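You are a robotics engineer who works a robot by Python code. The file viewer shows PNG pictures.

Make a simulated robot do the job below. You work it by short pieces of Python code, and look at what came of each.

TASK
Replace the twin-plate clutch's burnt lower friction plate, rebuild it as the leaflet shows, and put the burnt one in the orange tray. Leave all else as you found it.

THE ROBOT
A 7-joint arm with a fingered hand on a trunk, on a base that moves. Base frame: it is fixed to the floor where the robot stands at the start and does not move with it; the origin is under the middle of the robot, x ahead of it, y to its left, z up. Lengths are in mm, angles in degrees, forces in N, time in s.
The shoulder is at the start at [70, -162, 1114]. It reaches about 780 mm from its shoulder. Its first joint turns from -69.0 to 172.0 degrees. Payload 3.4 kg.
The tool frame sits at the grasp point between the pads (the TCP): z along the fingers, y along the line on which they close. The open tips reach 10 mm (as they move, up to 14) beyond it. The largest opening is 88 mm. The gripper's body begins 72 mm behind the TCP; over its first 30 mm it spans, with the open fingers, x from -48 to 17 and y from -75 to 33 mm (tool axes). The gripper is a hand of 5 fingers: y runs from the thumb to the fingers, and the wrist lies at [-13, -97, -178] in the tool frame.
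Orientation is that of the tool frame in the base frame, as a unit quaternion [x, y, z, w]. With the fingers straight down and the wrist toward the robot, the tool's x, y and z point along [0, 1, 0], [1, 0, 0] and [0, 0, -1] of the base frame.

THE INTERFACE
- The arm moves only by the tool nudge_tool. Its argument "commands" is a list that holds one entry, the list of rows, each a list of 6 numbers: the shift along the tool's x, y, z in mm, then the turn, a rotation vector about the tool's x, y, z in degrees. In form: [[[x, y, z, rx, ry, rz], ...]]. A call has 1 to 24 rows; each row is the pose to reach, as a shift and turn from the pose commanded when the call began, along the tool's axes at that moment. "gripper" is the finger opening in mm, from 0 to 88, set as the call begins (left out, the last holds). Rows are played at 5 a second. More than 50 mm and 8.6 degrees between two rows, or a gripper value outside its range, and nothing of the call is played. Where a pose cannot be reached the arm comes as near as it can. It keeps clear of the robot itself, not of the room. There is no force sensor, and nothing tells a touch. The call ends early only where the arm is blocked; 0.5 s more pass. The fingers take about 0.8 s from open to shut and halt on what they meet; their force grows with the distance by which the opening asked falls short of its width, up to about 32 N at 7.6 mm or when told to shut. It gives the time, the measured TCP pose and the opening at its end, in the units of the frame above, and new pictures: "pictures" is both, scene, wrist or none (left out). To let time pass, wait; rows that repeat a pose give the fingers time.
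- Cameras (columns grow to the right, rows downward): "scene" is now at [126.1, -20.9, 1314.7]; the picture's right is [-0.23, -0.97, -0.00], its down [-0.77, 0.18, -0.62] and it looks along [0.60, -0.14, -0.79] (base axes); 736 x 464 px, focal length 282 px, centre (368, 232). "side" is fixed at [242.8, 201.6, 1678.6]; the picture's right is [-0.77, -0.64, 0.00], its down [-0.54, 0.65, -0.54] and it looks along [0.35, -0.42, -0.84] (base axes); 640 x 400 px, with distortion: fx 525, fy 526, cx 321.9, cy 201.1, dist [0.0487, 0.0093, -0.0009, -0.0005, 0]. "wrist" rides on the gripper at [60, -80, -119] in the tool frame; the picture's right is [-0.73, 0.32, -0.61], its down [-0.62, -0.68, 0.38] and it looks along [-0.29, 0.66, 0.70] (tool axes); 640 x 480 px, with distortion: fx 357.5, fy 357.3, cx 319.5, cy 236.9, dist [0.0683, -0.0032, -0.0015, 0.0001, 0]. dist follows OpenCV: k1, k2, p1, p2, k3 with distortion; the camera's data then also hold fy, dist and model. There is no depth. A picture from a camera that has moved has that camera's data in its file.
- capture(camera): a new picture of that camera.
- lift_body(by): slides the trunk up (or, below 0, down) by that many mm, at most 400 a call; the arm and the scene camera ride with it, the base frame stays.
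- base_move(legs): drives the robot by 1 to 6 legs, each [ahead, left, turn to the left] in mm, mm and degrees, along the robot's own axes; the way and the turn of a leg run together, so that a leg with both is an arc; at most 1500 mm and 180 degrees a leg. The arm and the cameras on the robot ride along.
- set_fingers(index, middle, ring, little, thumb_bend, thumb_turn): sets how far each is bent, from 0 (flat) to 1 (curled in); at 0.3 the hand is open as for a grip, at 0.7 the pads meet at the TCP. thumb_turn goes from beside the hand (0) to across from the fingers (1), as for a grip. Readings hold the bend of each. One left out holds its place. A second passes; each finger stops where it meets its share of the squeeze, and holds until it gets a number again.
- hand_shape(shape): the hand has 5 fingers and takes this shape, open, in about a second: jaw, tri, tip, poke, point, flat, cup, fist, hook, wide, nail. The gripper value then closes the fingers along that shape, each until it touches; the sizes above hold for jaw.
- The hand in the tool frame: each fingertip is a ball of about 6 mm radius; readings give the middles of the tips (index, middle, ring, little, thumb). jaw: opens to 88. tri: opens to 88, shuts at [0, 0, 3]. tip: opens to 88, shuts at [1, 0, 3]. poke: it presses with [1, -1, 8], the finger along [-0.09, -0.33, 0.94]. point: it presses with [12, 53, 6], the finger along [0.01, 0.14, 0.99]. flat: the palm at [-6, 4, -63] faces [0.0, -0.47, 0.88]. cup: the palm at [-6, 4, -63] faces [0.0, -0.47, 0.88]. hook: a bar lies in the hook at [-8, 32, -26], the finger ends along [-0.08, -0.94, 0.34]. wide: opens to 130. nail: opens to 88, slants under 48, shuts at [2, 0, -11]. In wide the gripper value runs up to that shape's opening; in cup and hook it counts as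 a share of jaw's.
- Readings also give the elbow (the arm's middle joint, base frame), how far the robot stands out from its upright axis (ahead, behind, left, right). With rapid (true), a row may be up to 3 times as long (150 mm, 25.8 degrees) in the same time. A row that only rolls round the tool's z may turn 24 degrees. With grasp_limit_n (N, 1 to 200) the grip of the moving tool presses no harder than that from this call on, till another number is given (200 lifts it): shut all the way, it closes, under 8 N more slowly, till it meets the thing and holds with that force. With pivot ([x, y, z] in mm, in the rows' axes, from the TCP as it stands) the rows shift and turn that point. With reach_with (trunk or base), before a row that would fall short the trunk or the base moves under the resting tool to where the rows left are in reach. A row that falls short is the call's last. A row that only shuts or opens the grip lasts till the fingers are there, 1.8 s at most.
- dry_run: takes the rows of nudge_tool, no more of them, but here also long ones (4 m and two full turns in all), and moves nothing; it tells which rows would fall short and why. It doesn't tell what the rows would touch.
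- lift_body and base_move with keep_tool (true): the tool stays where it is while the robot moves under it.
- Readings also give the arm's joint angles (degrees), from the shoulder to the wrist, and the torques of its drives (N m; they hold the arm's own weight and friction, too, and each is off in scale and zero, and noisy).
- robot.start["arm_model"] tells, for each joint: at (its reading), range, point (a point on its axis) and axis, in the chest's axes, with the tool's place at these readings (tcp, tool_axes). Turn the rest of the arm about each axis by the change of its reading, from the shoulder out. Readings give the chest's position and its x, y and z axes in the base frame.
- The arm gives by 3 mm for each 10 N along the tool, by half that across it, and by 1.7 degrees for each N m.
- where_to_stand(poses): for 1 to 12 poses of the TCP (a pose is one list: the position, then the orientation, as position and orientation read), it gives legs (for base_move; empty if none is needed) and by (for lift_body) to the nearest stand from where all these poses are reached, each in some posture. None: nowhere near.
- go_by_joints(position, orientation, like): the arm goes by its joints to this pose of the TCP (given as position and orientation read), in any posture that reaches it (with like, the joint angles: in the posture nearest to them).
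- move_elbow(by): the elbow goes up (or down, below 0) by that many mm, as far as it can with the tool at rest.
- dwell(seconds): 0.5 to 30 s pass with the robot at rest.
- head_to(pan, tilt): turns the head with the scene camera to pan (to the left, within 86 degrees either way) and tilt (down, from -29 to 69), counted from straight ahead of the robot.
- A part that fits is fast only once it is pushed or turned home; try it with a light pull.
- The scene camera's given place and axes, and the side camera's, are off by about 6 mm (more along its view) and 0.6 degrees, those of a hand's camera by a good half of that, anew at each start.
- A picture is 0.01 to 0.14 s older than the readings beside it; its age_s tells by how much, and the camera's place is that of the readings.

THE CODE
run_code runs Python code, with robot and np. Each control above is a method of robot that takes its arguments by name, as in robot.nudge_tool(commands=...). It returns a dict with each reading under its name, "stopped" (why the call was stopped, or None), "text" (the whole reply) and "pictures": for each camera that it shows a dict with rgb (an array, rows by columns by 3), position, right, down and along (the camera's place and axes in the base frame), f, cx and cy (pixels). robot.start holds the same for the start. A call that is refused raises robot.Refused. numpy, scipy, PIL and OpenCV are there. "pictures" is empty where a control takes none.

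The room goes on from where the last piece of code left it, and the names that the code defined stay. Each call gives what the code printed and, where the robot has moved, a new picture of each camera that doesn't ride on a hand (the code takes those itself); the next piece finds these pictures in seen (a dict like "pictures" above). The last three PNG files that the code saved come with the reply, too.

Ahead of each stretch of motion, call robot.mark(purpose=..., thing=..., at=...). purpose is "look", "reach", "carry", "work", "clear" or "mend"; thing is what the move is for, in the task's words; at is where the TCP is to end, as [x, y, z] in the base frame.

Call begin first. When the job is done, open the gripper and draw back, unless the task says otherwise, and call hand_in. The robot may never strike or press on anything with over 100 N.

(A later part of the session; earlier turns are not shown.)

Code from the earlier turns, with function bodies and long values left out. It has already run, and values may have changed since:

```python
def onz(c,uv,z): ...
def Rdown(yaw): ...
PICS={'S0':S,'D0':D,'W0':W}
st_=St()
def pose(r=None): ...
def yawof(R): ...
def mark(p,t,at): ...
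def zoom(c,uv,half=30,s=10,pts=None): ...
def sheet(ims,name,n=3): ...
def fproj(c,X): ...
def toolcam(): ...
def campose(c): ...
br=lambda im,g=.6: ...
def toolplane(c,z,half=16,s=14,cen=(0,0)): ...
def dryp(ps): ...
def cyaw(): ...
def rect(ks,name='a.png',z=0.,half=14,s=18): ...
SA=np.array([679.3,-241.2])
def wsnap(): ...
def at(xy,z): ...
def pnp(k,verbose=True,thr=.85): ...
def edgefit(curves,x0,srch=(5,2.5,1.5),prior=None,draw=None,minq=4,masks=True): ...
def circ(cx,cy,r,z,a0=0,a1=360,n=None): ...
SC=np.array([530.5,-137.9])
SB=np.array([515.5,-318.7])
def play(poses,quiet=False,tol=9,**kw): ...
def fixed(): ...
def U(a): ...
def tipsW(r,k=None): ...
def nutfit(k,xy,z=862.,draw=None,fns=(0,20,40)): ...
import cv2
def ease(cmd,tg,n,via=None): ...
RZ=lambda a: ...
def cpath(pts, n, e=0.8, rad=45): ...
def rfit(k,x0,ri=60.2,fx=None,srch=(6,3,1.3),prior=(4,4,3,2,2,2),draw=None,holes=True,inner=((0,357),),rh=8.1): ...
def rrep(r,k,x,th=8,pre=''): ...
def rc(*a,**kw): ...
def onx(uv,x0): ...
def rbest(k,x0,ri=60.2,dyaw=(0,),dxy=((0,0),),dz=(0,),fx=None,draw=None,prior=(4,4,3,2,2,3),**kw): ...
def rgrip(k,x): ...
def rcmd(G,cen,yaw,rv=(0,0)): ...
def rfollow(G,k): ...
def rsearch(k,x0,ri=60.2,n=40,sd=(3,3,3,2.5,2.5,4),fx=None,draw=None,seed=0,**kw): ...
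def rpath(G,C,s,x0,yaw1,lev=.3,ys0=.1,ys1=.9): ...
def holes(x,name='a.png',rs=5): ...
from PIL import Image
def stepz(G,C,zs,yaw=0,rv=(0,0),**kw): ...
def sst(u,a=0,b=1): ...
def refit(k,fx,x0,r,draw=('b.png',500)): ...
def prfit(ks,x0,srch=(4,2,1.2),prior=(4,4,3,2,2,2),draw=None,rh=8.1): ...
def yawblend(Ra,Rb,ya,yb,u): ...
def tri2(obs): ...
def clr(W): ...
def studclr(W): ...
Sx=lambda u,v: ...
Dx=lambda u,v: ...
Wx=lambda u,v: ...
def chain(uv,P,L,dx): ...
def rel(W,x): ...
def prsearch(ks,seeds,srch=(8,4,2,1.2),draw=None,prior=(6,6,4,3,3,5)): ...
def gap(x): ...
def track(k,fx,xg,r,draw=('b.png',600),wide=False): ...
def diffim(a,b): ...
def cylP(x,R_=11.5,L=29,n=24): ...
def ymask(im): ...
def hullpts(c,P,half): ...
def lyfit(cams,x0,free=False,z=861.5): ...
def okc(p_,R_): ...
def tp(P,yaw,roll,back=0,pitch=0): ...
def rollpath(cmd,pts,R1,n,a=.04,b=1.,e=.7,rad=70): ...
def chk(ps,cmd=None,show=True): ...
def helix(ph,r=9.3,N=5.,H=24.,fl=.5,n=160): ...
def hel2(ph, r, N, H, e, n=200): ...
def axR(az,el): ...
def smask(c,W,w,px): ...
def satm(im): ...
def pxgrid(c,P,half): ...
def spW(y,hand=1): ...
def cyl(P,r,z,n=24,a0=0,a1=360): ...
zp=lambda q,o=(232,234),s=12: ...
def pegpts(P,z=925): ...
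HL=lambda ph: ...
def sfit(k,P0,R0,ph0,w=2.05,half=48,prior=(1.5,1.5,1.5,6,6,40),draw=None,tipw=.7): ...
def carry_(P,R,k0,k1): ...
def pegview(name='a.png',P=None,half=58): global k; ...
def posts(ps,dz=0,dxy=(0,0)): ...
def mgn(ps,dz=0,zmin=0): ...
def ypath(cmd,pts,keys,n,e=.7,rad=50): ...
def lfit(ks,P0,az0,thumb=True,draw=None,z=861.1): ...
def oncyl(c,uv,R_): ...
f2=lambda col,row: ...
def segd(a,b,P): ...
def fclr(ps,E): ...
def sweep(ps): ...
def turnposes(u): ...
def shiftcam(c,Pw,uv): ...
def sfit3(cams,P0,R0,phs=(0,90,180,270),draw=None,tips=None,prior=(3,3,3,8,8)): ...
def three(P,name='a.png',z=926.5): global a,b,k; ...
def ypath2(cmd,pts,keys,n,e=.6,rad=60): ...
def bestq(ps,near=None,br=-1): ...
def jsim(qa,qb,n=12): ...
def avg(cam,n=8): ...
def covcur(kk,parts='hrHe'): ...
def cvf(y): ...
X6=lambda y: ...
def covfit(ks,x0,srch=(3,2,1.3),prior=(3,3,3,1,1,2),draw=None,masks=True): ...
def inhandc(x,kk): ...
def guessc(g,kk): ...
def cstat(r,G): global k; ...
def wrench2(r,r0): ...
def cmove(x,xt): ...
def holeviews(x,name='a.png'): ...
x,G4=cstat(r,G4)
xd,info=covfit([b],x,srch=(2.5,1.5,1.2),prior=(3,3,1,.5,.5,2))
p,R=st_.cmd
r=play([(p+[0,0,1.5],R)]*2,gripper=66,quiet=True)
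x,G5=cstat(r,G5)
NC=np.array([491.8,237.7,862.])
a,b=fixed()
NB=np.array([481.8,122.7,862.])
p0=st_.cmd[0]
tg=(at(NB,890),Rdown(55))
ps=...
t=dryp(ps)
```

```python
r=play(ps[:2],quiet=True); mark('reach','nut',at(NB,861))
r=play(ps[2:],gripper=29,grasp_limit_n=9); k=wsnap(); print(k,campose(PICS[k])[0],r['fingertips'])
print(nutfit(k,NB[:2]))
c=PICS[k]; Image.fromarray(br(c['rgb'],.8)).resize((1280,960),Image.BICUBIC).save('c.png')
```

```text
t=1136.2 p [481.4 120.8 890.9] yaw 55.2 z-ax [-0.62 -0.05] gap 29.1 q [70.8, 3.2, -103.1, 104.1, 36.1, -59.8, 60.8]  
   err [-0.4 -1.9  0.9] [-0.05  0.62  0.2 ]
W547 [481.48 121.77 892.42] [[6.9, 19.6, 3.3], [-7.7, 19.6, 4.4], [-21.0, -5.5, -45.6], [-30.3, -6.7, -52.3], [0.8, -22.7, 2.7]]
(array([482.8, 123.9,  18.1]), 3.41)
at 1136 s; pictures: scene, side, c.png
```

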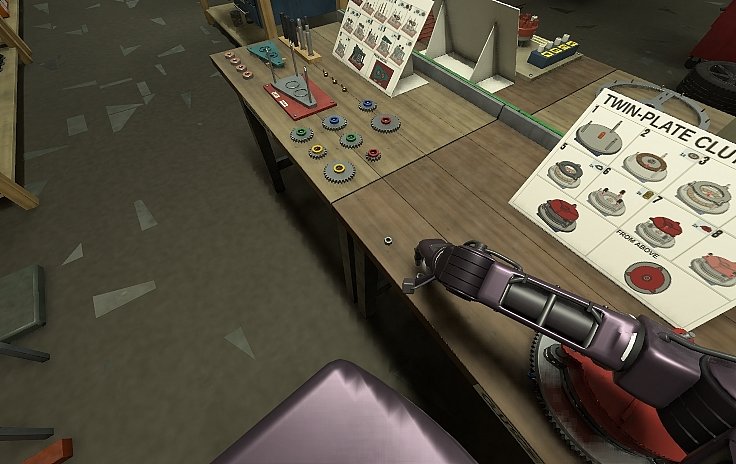

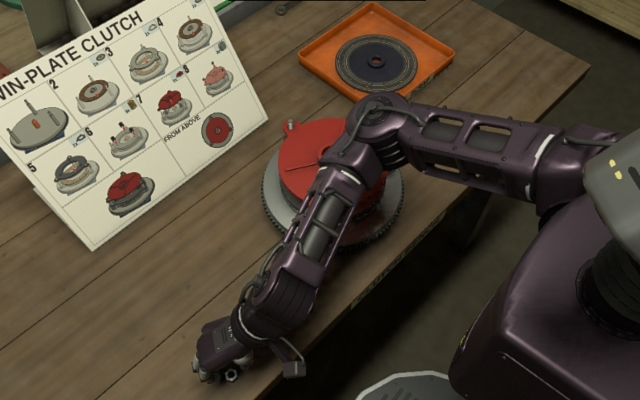

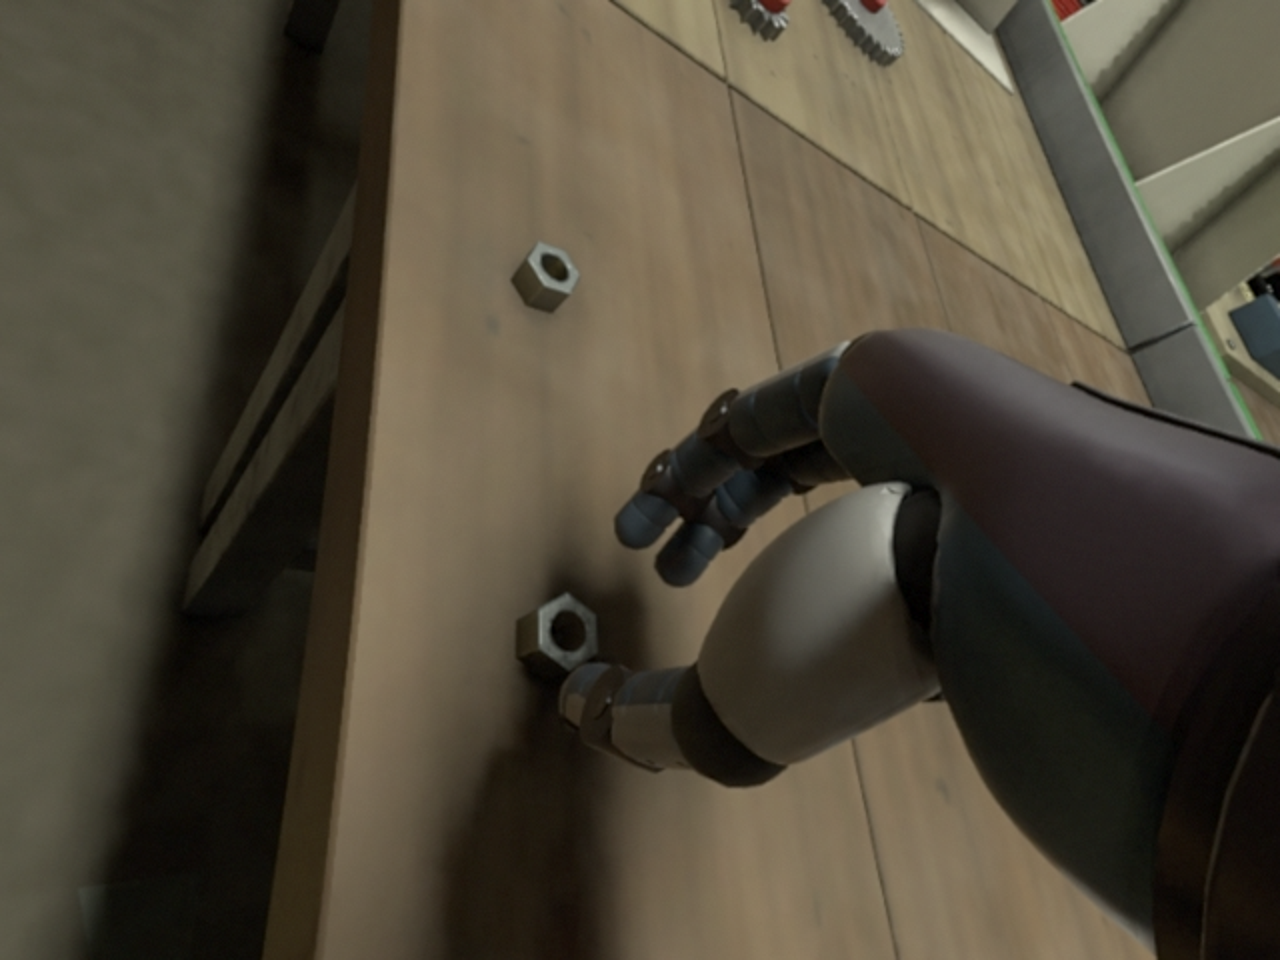

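```python
c=PICS[k]
def hexfromcorners(c,uvs,z):
    W_=onz(c,np.array(uvs,float),z)[:,:2]; m=W_.mean(0); d=W_-m; ang=np.degrees(np.angle(np.exp(6j*np.arctan2(d[:,1],d[:,0])).mean()))/6
    return np.round(m,1),round((ang+30)%60,1),np.round(np.linalg.norm(d,axis=1).mean(),2)
print(hexfromcorners(c,np.array([(567,593),(597,612),(598,652),(568,672),(538,650),(538,610)])/2-.25,862))
print(hexfromcorners(c,np.array([(541,242),(566,251),(579,275),(568,293),(543,283),(528,260)])/2-.25,862))
print(nutfit(k,[483.5,124.5],fns=(45,55,5)),nutfit(k,[492,239],fns=(0,15,30,45)))
ks=[kk for kk in ('W19','W20','W31','W33','W35','W50','W52') if kk in PICS]
rect(ks[:6],'b.png',half=16,s=13)
sheet([zoom(c,(282,318),30,10),zoom(c,(275,137),30,10)],'a.png',2)
```

```text
(array([482.8, 123.7]), np.float64(55.6), np.float64(10.02))
(array([492.8, 239.5]), np.float64(28.4), np.float64(9.47))
(array([482.7, 124. ,  45.1]), 3.44) (array([492.4, 239.3,  31.2]), 2.4)
at 1136 s; pictures: b.png, a.png
```

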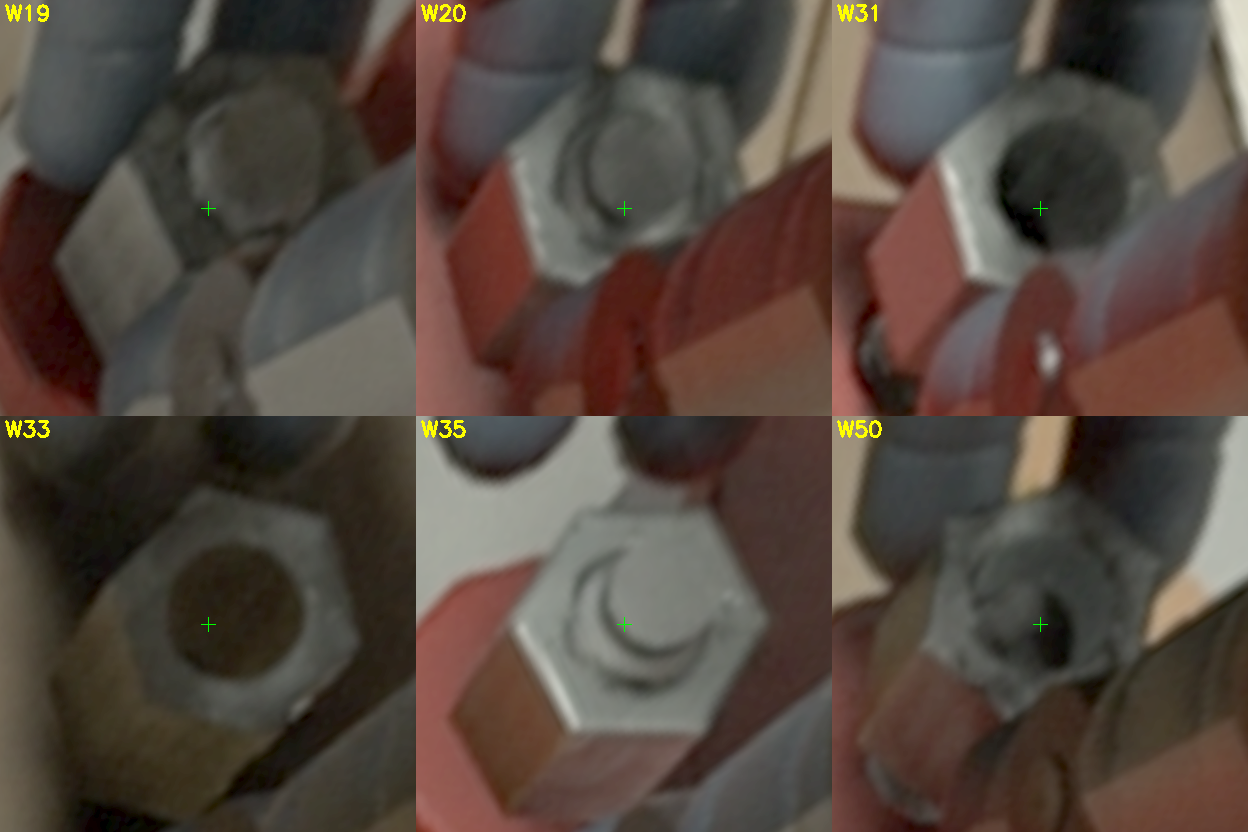

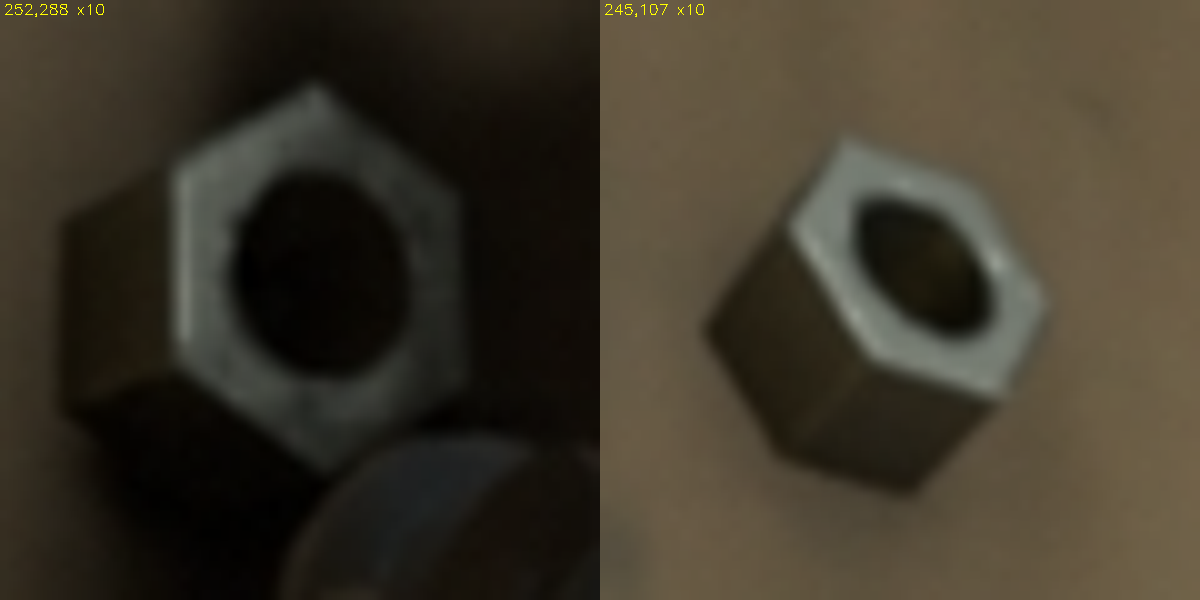

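```python
NB=np.array([482.8,123.8,862.]); NC=np.array([492.6,239.4,862.])
d=np.array([-.3,-1.0,1.5]); R=Rdown(55.5); tg=(NB-d+[0,0,-1.2]+.6*np.r_[U(55)[:2],0],R)
r=play(ease(st_.cmd,tg,5)); k=wsnap(); print(campose(PICS[k])[0],tipsW(r,k)[[0,1,4]]); rect([k],'a.png',z=-1.,half=18,s=18)
```

```text
t=1137.5 p [482.6 124.3 861.4] yaw 55.6 z-ax [-0.69  0.09] gap 29.1 q [67.9, 2.2, -105.7, 99.3, 33.5, -55.7, 60.2]  
   err [-0.84 -0.99  2.1 ] [0.09 0.69 0.06]
[483.02 124.11 861.61] [[488.4 144.2 858.2]
 [500.4 135.9 857. ]
 [469.5 105.8 859.1]]
at 1138 s; pictures: scene, side, a.png
```

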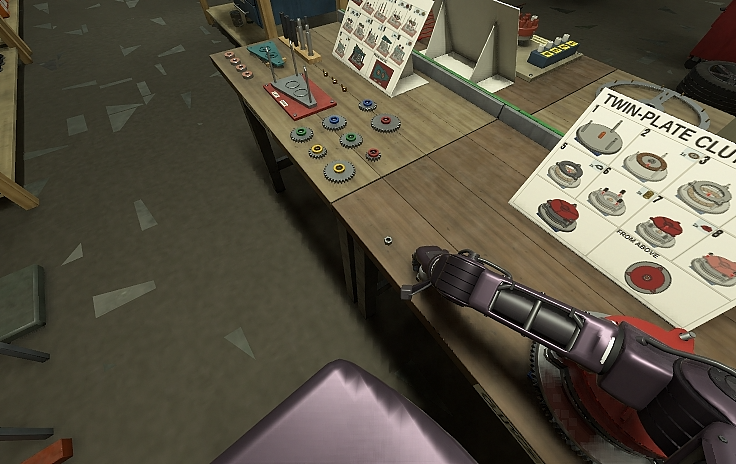

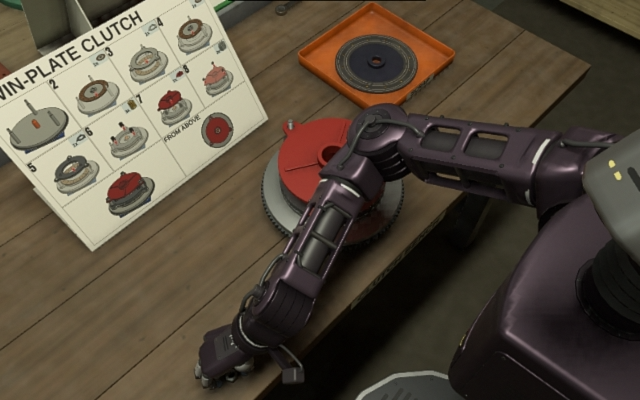

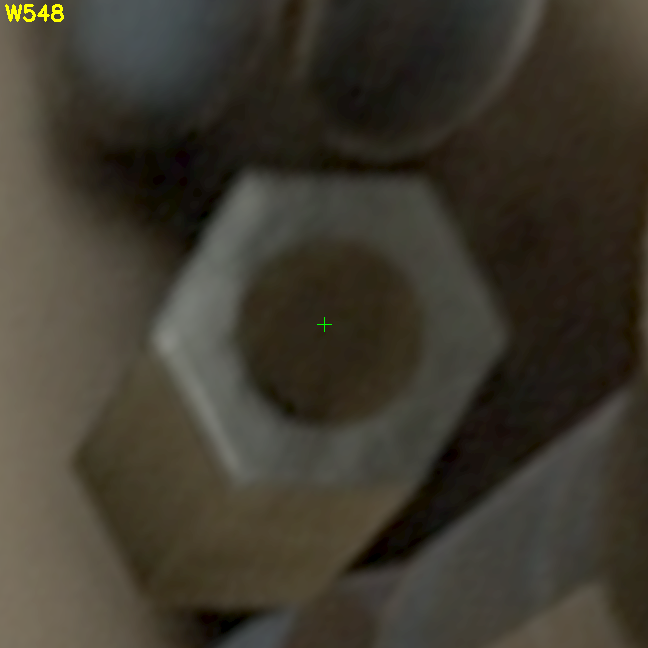

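```python
r=play([st_.cmd]*2,gripper=9,grasp_limit_n=9); k0=wsnap(); print(r['fingertips'])
p0=st_.cmd[0]; YA=98.; tg=(at(SA,994),Rdown(YA))
ps=ypath2(st_.cmd,[p0+[3,-8,90],[620,-110,1015],tg[0]+[-4,8,18],tg[0]],[(0,55.5,0),(.05,55.5,0),(.9,YA,0),(1,YA,0)],27,e=.7,rad=60)
print(chk(ps)); t=dryp(ps[:1]+ps[2::2]+ps[-1:]+[(at(SA,976),Rdown(YA))]); print(t)
if t.startswith('every'):
    mark('carry','nut',at(SA,977)); r=play(ps[:3]); k=wsnap(); print(r['fingertips']); rect([k0,k],'a.png',z=-.5,half=16,s=18); psB=ps
```

```text
t=1139.1 p [482.6 124.5 861.9] yaw 55.7 z-ax [-0.66  0.2 ] gap 12.6 q [68.0, 2.2, -105.7, 99.4, 33.5, -55.7, 60.2]  
   err [-0.84 -0.79  2.6 ] [0.2  0.66 0.17]
[[6.7, 9.7, 2.9], [-7.3, 13.0, 3.1], [-21.5, -6.0, -52.3], [-29.5, -7.3, -56.2], [-0.3, -12.0, 2.0]]
[484. 125. 867.] 8 0.0 cam [389.  93. 986.] stud 228 zmin 864
[484. 124. 878.] 11 0.0 cam [389.  92. 997.] stud 227 zmin 875
[485. 122. 892.] 14 0.0 cam [ 390.   90. 1011.] stud 226 zmin 889
[486. 120. 908.] 16 0.4 cam [ 391.   87. 1027.] stud 223 zmin 905
[489. 114. 925.] 18 0.8 cam [ 395.   80. 1044.] stud 217 zmin 922
[494. 104. 940.] 19 1.3 cam [ 401.   68. 1059.] stud 209 zmin 937
[502.  90. 953.] 20 1.7 cam [ 410.   52. 1072.] stud 197 zmin 950
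[512.  74. 962.] 21 2.1 cam [ 421.   32. 1081.] stud 183 zmin 958
[522.  56. 967.] 21 2.5 cam [ 434.   10. 1086.] stud 169 zmin 964
[533.  38. 972.] 21 2.8 cam [ 447.  -12. 1091.] stud 152 zmin 969
[544.  20. 977.] 22 3.0 cam [ 460.  -35. 1096.] stud 134 zmin 974
[554.   2. 983.] 22 3.2 cam [ 474.  -57. 1102.] stud 117 zmin 980
[565. -16. 988.] 22 3.3 cam [ 488.  -80. 1107.] stud 102 zmin 985
[576. -34. 993.] 22 3.3 cam [ 502. -103. 1112.] stud 90 zmin 990
[586. -53. 998.] 22 3.2 cam [ 517. -125. 1117.] stud 81 zmin 995
[ 597.  -71. 1004.] 22 3.1 cam [ 532. -147. 1123.] stud 77 zmin 1000
[ 608.  -90. 1008.] 22 2.9 cam [ 546. -169. 1127.] stud 77 zmin 1005
[ 618. -109. 1011.] 22 2.6 cam [ 560. -191. 1130.] stud 82 zmin 1008
[ 628. -129. 1013.] 22 2.3 cam [ 573. -213. 1132.] stud 85 zmin 1010
[ 637. -149. 1014.] 22 1.8 cam [ 586. -234. 1133.] stud 84 zmin 1011
[ 646. -168. 1014.] 21 1.3 cam [ 596. -255. 1133.] stud 65 zmin 1010
[ 654. -187. 1013.] 20 0.8 cam [ 606. -274. 1132.] stud 47 zmin 1010
[ 662. -204. 1013.] 19 0.2 cam [ 614. -291. 1132.] stud 33 zmin 1010
[ 669. -219. 1012.] 16 0.0 cam [ 620. -306. 1131.] stud 24 zmin 1009
[ 674. -230. 1008.] 14 0.0 cam [ 626. -318. 1127.] stud 18 zmin 1005
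[ 678. -238. 1001.] 11 0.0 cam [ 629. -325. 1120.] stud 12 zmin 998
[ 679. -241.  994.] 8 0.0 cam [ 631. -329. 1113.] stud 7 zmin 991
[22.1  3.3]
every row is in reach
fingertips at the last pose, as now bent (base frame): [[672.0, -233.0, 972.0], [686.0, -228.0, 972.0], [702.0, -245.0, 1027.0], [711.0, -245.0, 1031.0], [682.0, -254.0, 973.0]]
t=1140.1 p [482.9 121.9 894.4] yaw 55.7 z-ax [-0.66  0.2 ] gap 11.7 q [71.4, 3.4, -103.1, 103.8, 37.2, -58.9, 59.9]  
   err [-1.67 -0.43  2.53] [0.2  0.66 0.13]
[[6.7, 9.7, 2.9], [-7.3, 13.0, 3.1], [-21.3, -3.9, -54.4], [-30.3, -4.2, -59.5], [-0.3, -12.0, 2.0]]
at 1140 s; pictures: scene, side, a.png
```

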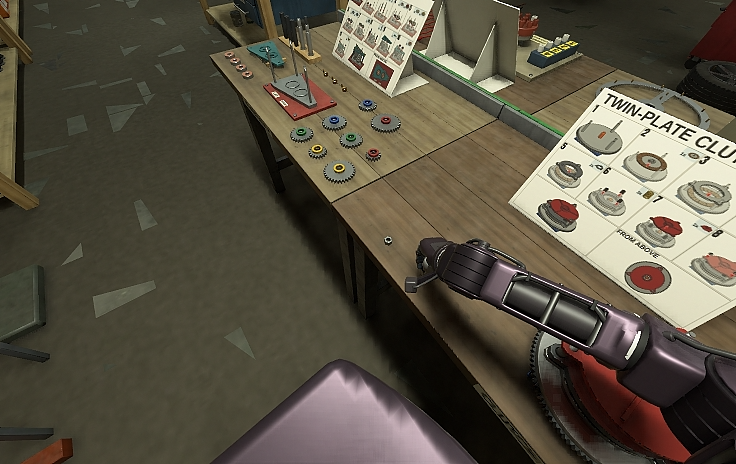

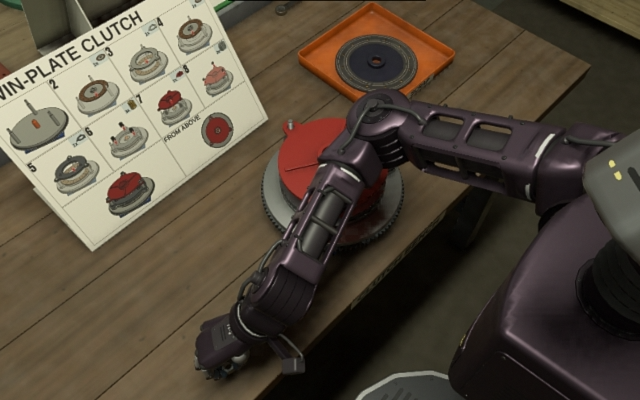

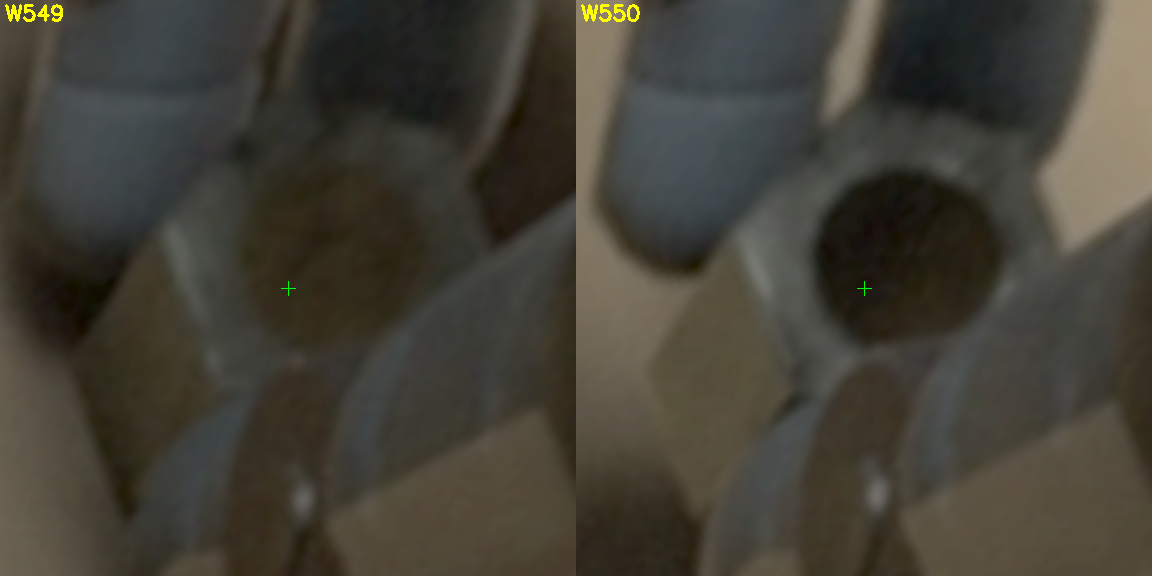

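```python
NH=np.array([-2.4,1.3,0]); off=Rdown(YA)@NH
ps=psB[3:]; ps=[(p_-off*sst(i/(len(ps)-1)),R_) for i,(p_,R_) in enumerate(ps)]
r=play(ps); k=wsnap(); a,b=fixed(); pnp(b,False); print(r['fingertips'],r['elbow'],campose(PICS[k])[0])
c=PICS[k]; cb=dict(c); cb['rgb']=br(c['rgb'],.7)
sheet([zoom(cb,(300,315),50,7,fproj(c,cyl(SA,4.2,975.5,16))),cv2.resize(zoom(PICS[b],fproj(PICS[b],at(SA,985)[None])[0],20,17,fproj(PICS[b],cyl(SA,5,975.5,12))),(700,700))],'a.png',2); rect([k],'b.png',z=-.5,half=16,s=18)
```

```text
t=1145.9 p [ 678.8 -243.9  992.9] yaw 98.3 z-ax [-0.59  0.19] gap 11.6 q [86.6, 36.7, -96.4, 55.3, 130.2, -77.4, -86.5]  
   err [ 1.7  -1.08 -1.1 ] [0.19 0.59 0.26]
[[6.7, 9.7, 2.9], [-7.3, 13.0, 3.1], [-21.3, -3.9, -54.4], [-30.3, -4.2, -59.5], [-0.3, -12.0, 2.0]] [450.6, -391.4, 1210.2] [ 679.14 -243.4   994.15]
at 1146 s; pictures: scene, side, a.png, b.png
```

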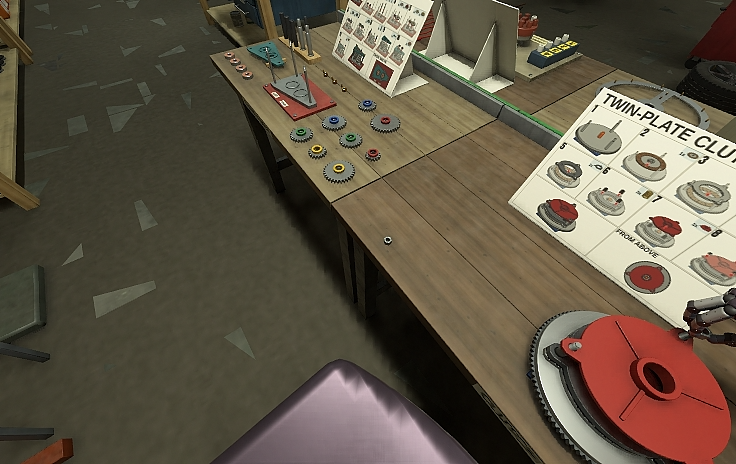

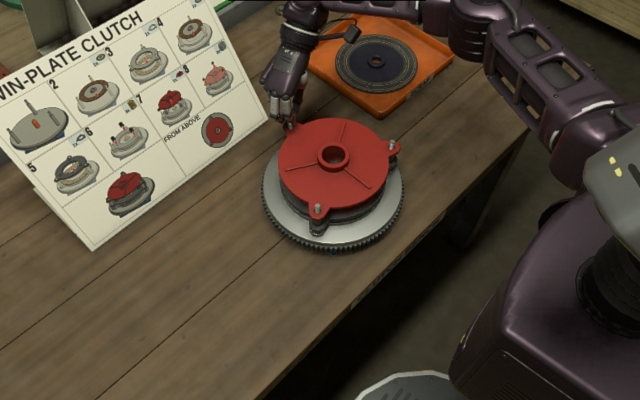

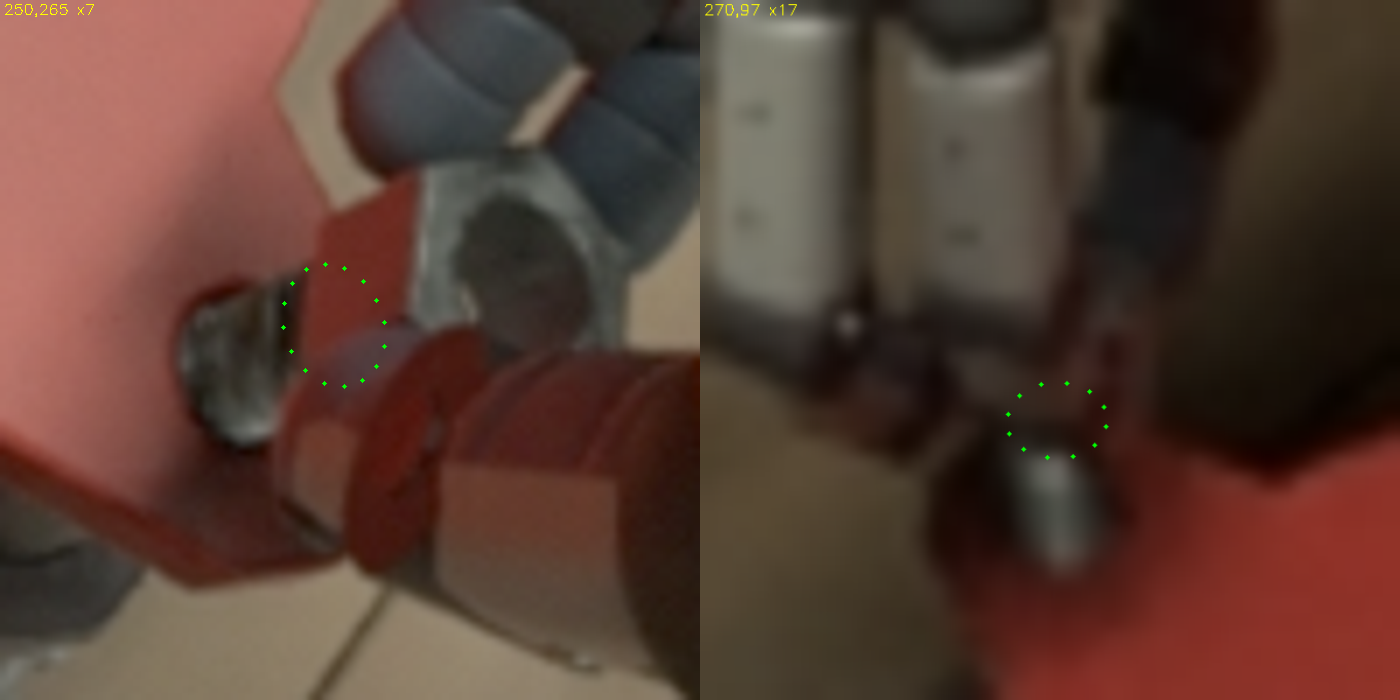

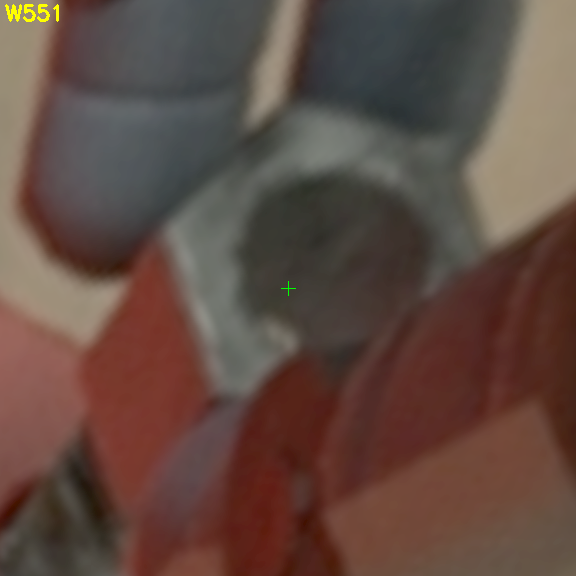

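```python
XCOV=np.array([575.3,-232.4,959.8,0,0,.1])
def studfoot(k,S_,draw='a.png'):
    c=PICS[k]
    x,info=covfit([k],XCOV,srch=(5,2.5,1.3),prior=(3,3,2,.15,.15,.3),masks=False); print('cover',np.round(x,2),info)
    Sx_=(RZ(x[5]-XCOV[5])@(at(S_,959.8)-XCOV[:3]))+x[:3]; print('stud by cover',np.round(Sx_,2))
    cb=dict(c); cb['rgb']=br(c['rgb'],.65)
    sheet([zoom(cb,fproj(c,(Sx_+[0,0,14])[None])[0],45,9,fproj(c,np.vstack([cyl(Sx_,5,Sx_[2],24),cyl(Sx_,5,Sx_[2]+15,24)])))],draw,1); return Sx_
def nuthole(k,g=(-2.4,1.3),z=-.4):
    tc=dict(toolcam()); tc['rgb']=PICS[k]['rgb']
    x,info=edgefit([(tc,lambda x:circ(x[0],x[1],x[2],z,0,357,60))],[g[0],g[1],5.25],srch=(3,1.5),prior=[3,3,.3],minq=2,masks=False); return x,info
Sx_=studfoot(k,SA); nh,info=nuthole(k); print(nh,info); pc,Rcp=campose(PICS[k]); print('nut top',pc+Rcp@[nh[0],nh[1],-.4])
for kk in ('W548','W549','W550'): print(kk,nuthole(kk,(-.4,-.5) if kk=='W548' else (-2.4,1.3)))
```

```text
cover [ 575.58 -230.23  960.94   -0.03   -0.15   -0.09] 125:0.43 107:0.28 36:0.19 2:0.13 14:0.38 16:0.55 21:0.26 0
stud by cover [ 679.55 -239.37  960.94]
[-2.55  1.31  5.38] 52:0.24
nut top [ 681.48 -241.75  994.53]
W548 (array([-0.57, -0.04,  5.29]), '60:0.13')
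W549 (array([-2.47,  1.83,  5.21]), '55:0.24')
W550 (array([-2.32,  1.68,  5.09]), '60:0.29')
at 1146 s; pictures: a.png
```

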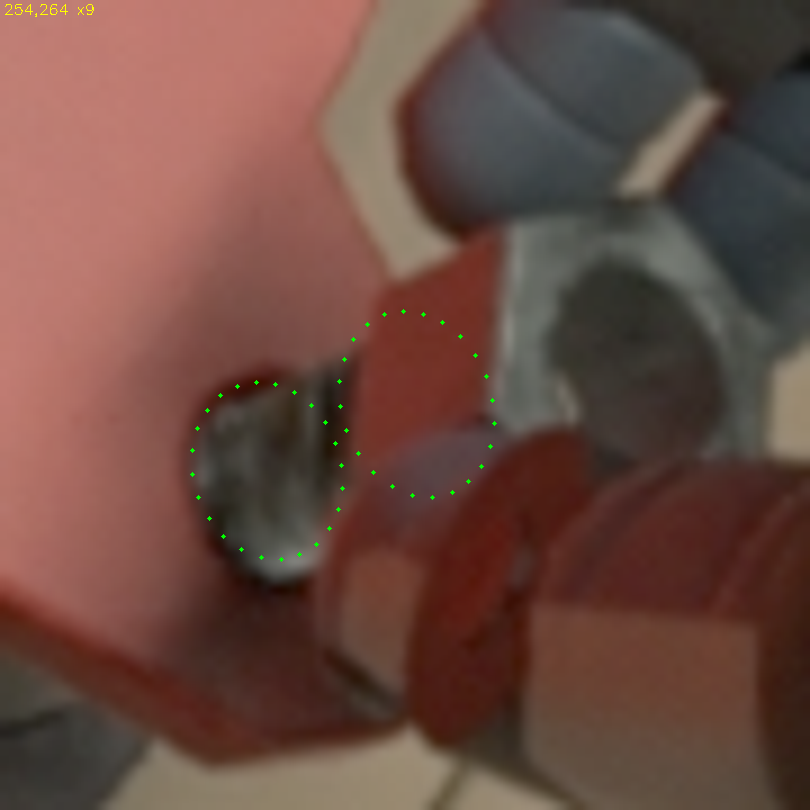

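```python
p,R=st_.cmd
r=play([(p+[-1.0,1.4,-2],R),(p+[-1.3,1.9,-4.3],R)]); k=wsnap()
Sx_=studfoot(k,SA); nh,info=nuthole(k); print(nh,info); pc,Rcp=campose(PICS[k]); print('nut top',pc+Rcp@[nh[0],nh[1],-.4])
```

```text
t=1146.8 p [ 677.3 -241.5  988.2] yaw 98.1 z-ax [-0.59  0.19] gap 11.6 q [86.1, 36.7, -96.3, 55.9, 129.9, -76.7, -86.3]  
   err [ 1.5  -0.58 -1.5 ] [0.19 0.59 0.15]
cover [ 574.66 -231.08  961.22   -0.12   -0.1    -0.06] 123:0.51 102:0.24 36:0.19 2:0.29 16:0.22 16:0.47 20:0.19 0
stud by cover [ 678.63 -240.17  961.22]
[-2.36  1.34  5.3 ] 49:0.34
nut top [ 679.25 -240.15  990.12]
at 1147 s; pictures: scene, side, a.png
```

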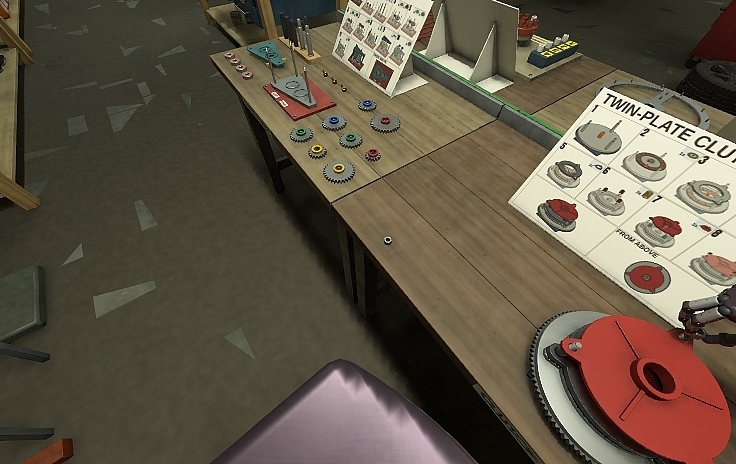

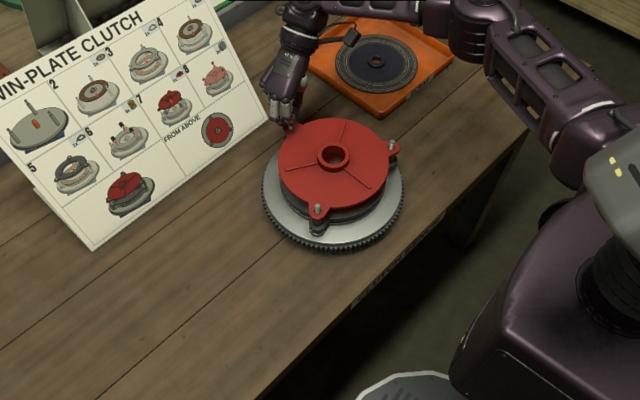

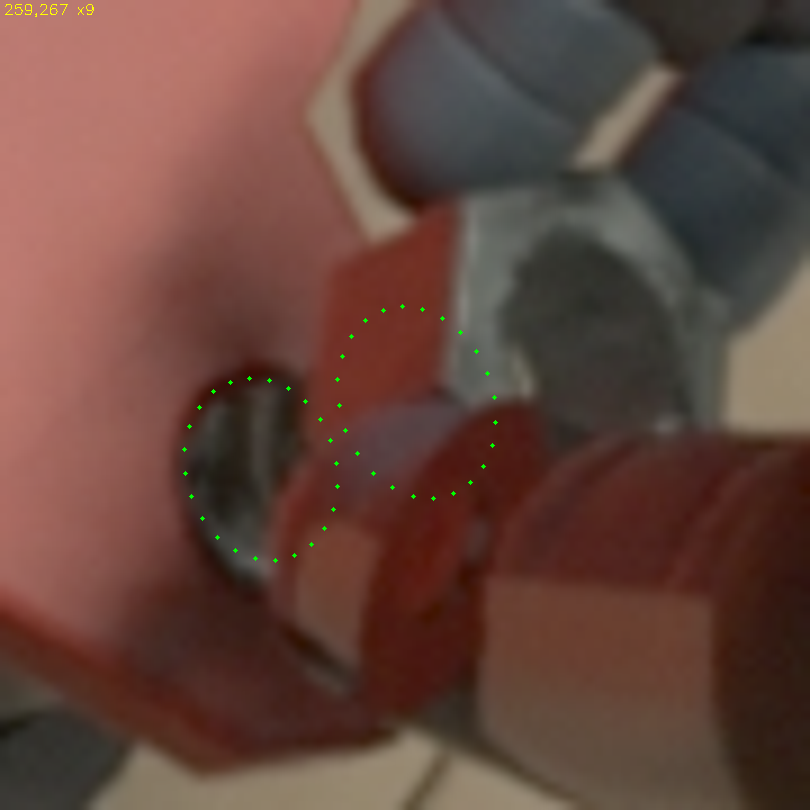

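```python
p,R=st_.cmd; rb=st_.r
def nstat(r,S_=None,g=(-2.4,1.3)):
    global k
    k=wsnap(); nh,info=nuthole(k,g); pc,Rcp=campose(PICS[k])
    x,_=covfit([k],XCOV,srch=(5,2.5,1.3),prior=(3,3,2,.15,.15,.3),masks=False); dd=x[:3]-XCOV[:3]
    print(k,'TCP',np.round(pc-dd,1),'cmd',np.round(st_.cmd[0],1),'hole',np.round(nh,2),info,'gap',r['finger_gap'],'F',np.round(wrench2(r,rb),2)); return k
r=play([(p+[0,-.3,-dz],R) for dz in (1.5,3.2,5.5)],quiet=True); k1=nstat(r); rect([k1],'a.png',z=-.4,half=16,s=18)
```

```text
W553 TCP [ 677.7 -243.6  983. ] cmd [ 675.8 -241.2  984.2] hole [-2.44  1.41  5.29] 56:0.24 gap 11.6 F [-5.23  0.03  0.75 -0.15 -0.99 -0.59]
at 1148 s; pictures: scene, side, a.png
```

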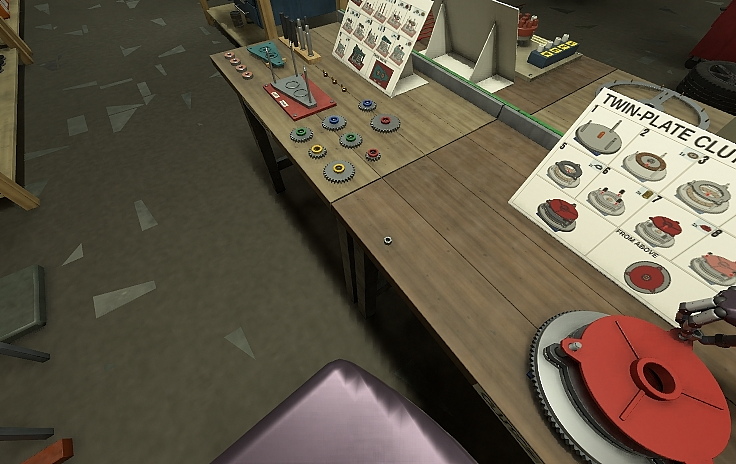

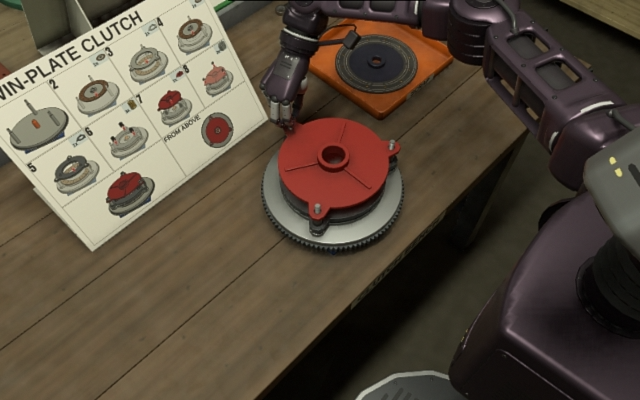

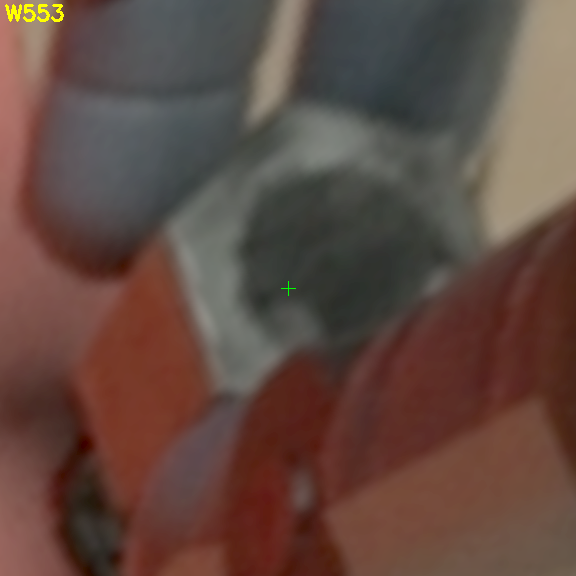

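```python
p,R=st_.cmd
r=play([(p+[0,.2,-dz],R) for dz in (2.5,5,7)],quiet=True); k2=nstat(r); rect([k1,k2],'a.png',z=-.4,half=16,s=18)
def turnpath(ctr,off,y0,y1,z0,z1,da=18):
    n=int(np.ceil(abs(y1-y0)/da)); return [(at(ctr,z0+(z1-z0)*i/n)-Rdown(y0+(y1-y0)*i/n)@np.r_[off[:2],0],Rdown(y0+(y1-y0)*i/n)) for i in range(1,n+1)]
ctr=(st_.cmd[0]+R@NH)[:2]; print(ctr)
print(dryp(turnpath(SA,NH,98,-82,977,976)))
```

```text
W554 TCP [ 677.1 -243.6  975.9] cmd [ 675.8 -241.   977.2] hole [-2.92  1.55  5.35] 57:0.49 gap 12.8 F [-6.5   0.43 -0.33 -0.08 -1.12 -0.63]
[ 678.  -239.4]
every row is in reach
fingertips at the last pose, as now bent (base frame): [[690.0, -248.0, 972.0], [676.0, -254.0, 972.0], [661.0, -239.0, 1030.0], [651.0, -240.0, 1034.0], [680.0, -228.0, 973.0]]
at 1149 s; pictures: scene, side, a.png
```

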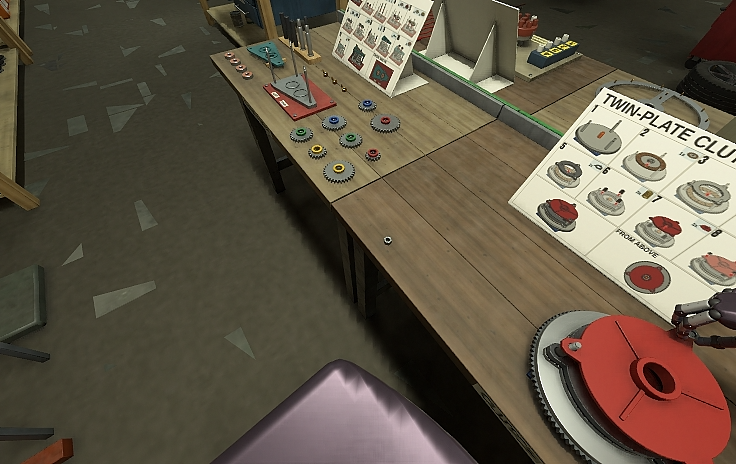

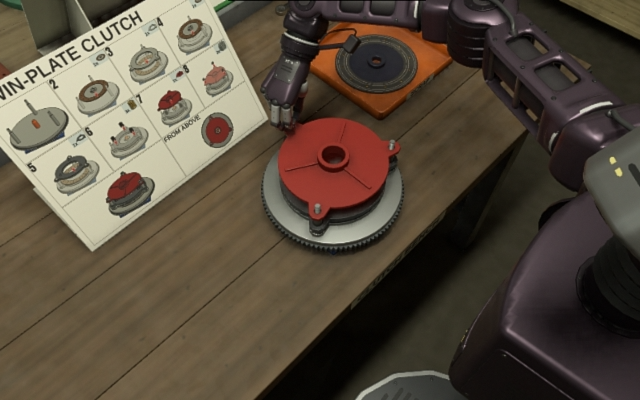

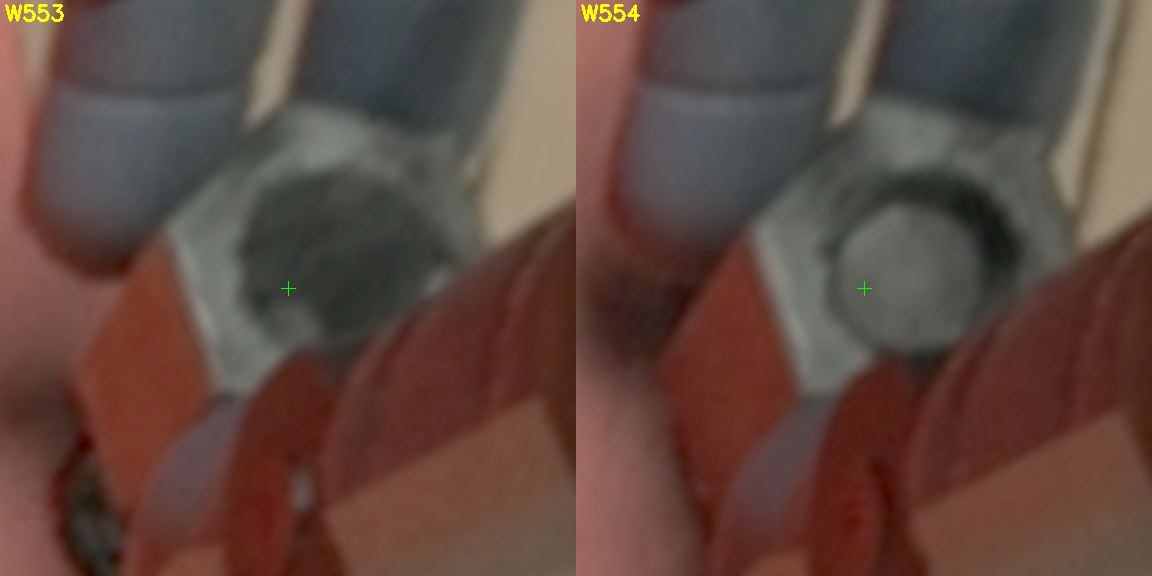

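```python
def turnpath(c0,c1,off,y0,y1,z0,z1,da=18):
    n=int(np.ceil(abs(y1-y0)/da-1e-6)); out=[]
    for i in range(1,n+1):
        u=i/n; R_=Rdown(y0+(y1-y0)*u); out.append((at(np.array(c0)*(1-u)+np.array(c1)*u,z0+(z1-z0)*u)-R_@np.r_[off[:2],0],R_))
    return out
mark('work','nut',at(SA,972))
ps=turnpath(ctr,[679,-240.6],np.array([-2.6,1.4]),98,-82,977.0,975.4); r=play(ps); k3=wsnap(); print(campose(PICS[k3])[0],r['fingertips'])
rect([k2,k3],'a.png',z=-.4,half=16,s=18)
```

```text
t=1151.4 p [ 682.3 -239.3  975.1] yaw -82.4 z-ax [-0.37  0.32] gap 13.1 q [105.9, 14.0, -137.1, 76.5, 92.2, -80.8, 139.4]  
   err [ 0.92 -0.45 -0.3 ] [ 0.32  0.37 -0.43]
[ 682.91 -239.05  974.54] [[7.2, 7.8, 3.5], [-7.4, 12.3, 2.8], [-21.3, -3.9, -54.4], [-30.3, -4.2, -59.5], [-0.9, -11.4, 2.2]]
at 1151 s; pictures: scene, side, a.png
```

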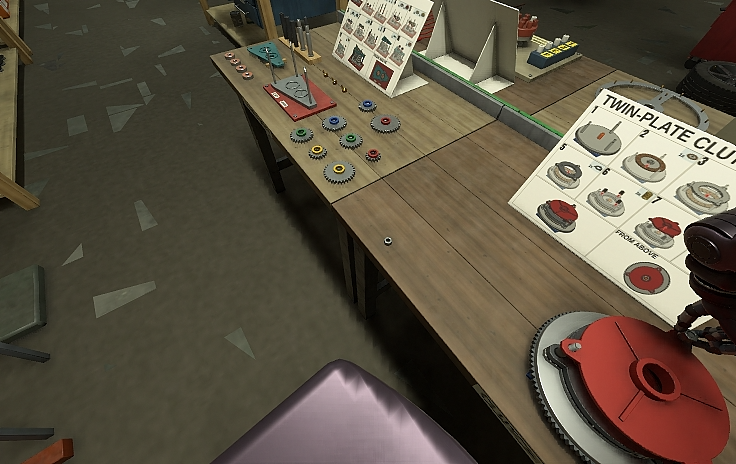

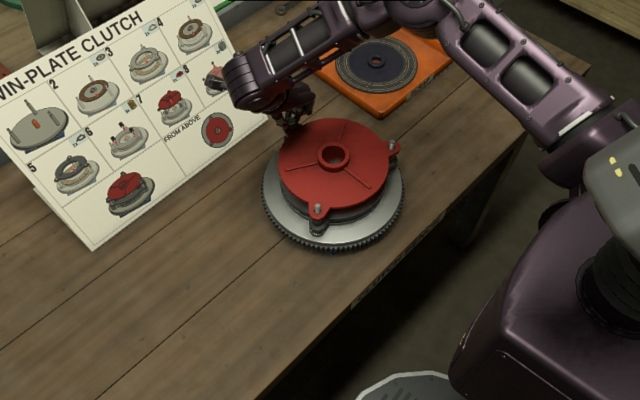

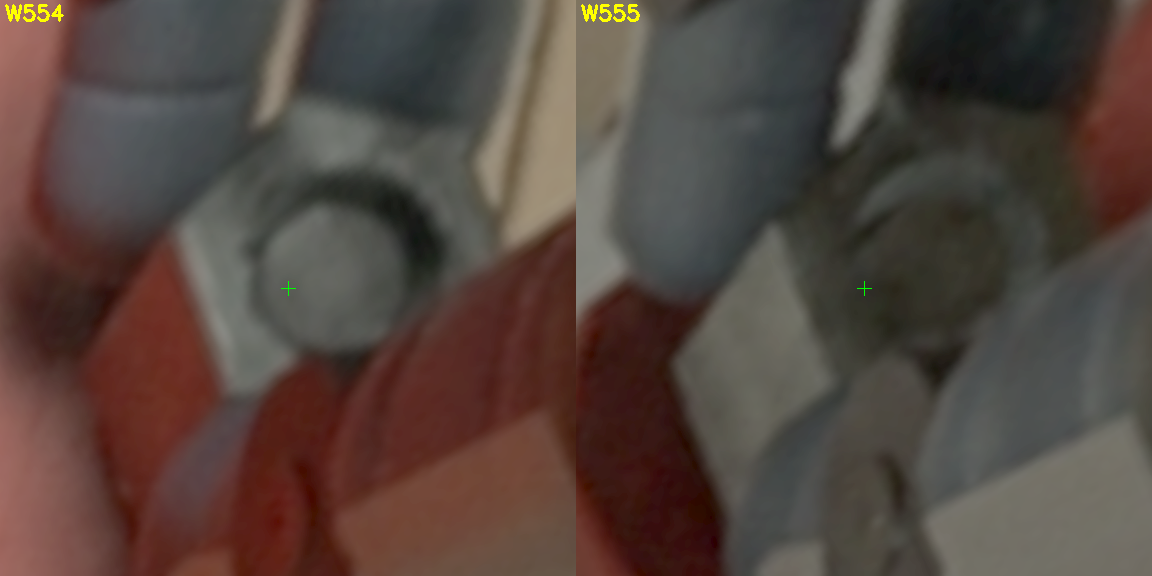

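```python
ks=['W%d'%i for i in (17,18,19,20,21,22,23,24,25,26,27,28,29,30,31)]; ks=[kk for kk in ks if kk in PICS]
ims=[]
for kk in ks:
    c=PICS[kk]; z=campose(c)[0][2]; im=br(toolplane(c,0.,13,14),.55).copy(); cv2.putText(im,'%s z%.1f y%.0f'%(kk,z,yawof(c['tR'])),(5,20),0,.6,(255,255,0),2); ims.append(im)
sheet(ims,'a.png',5)
```

```text
at 1151 s; pictures: a.png
```

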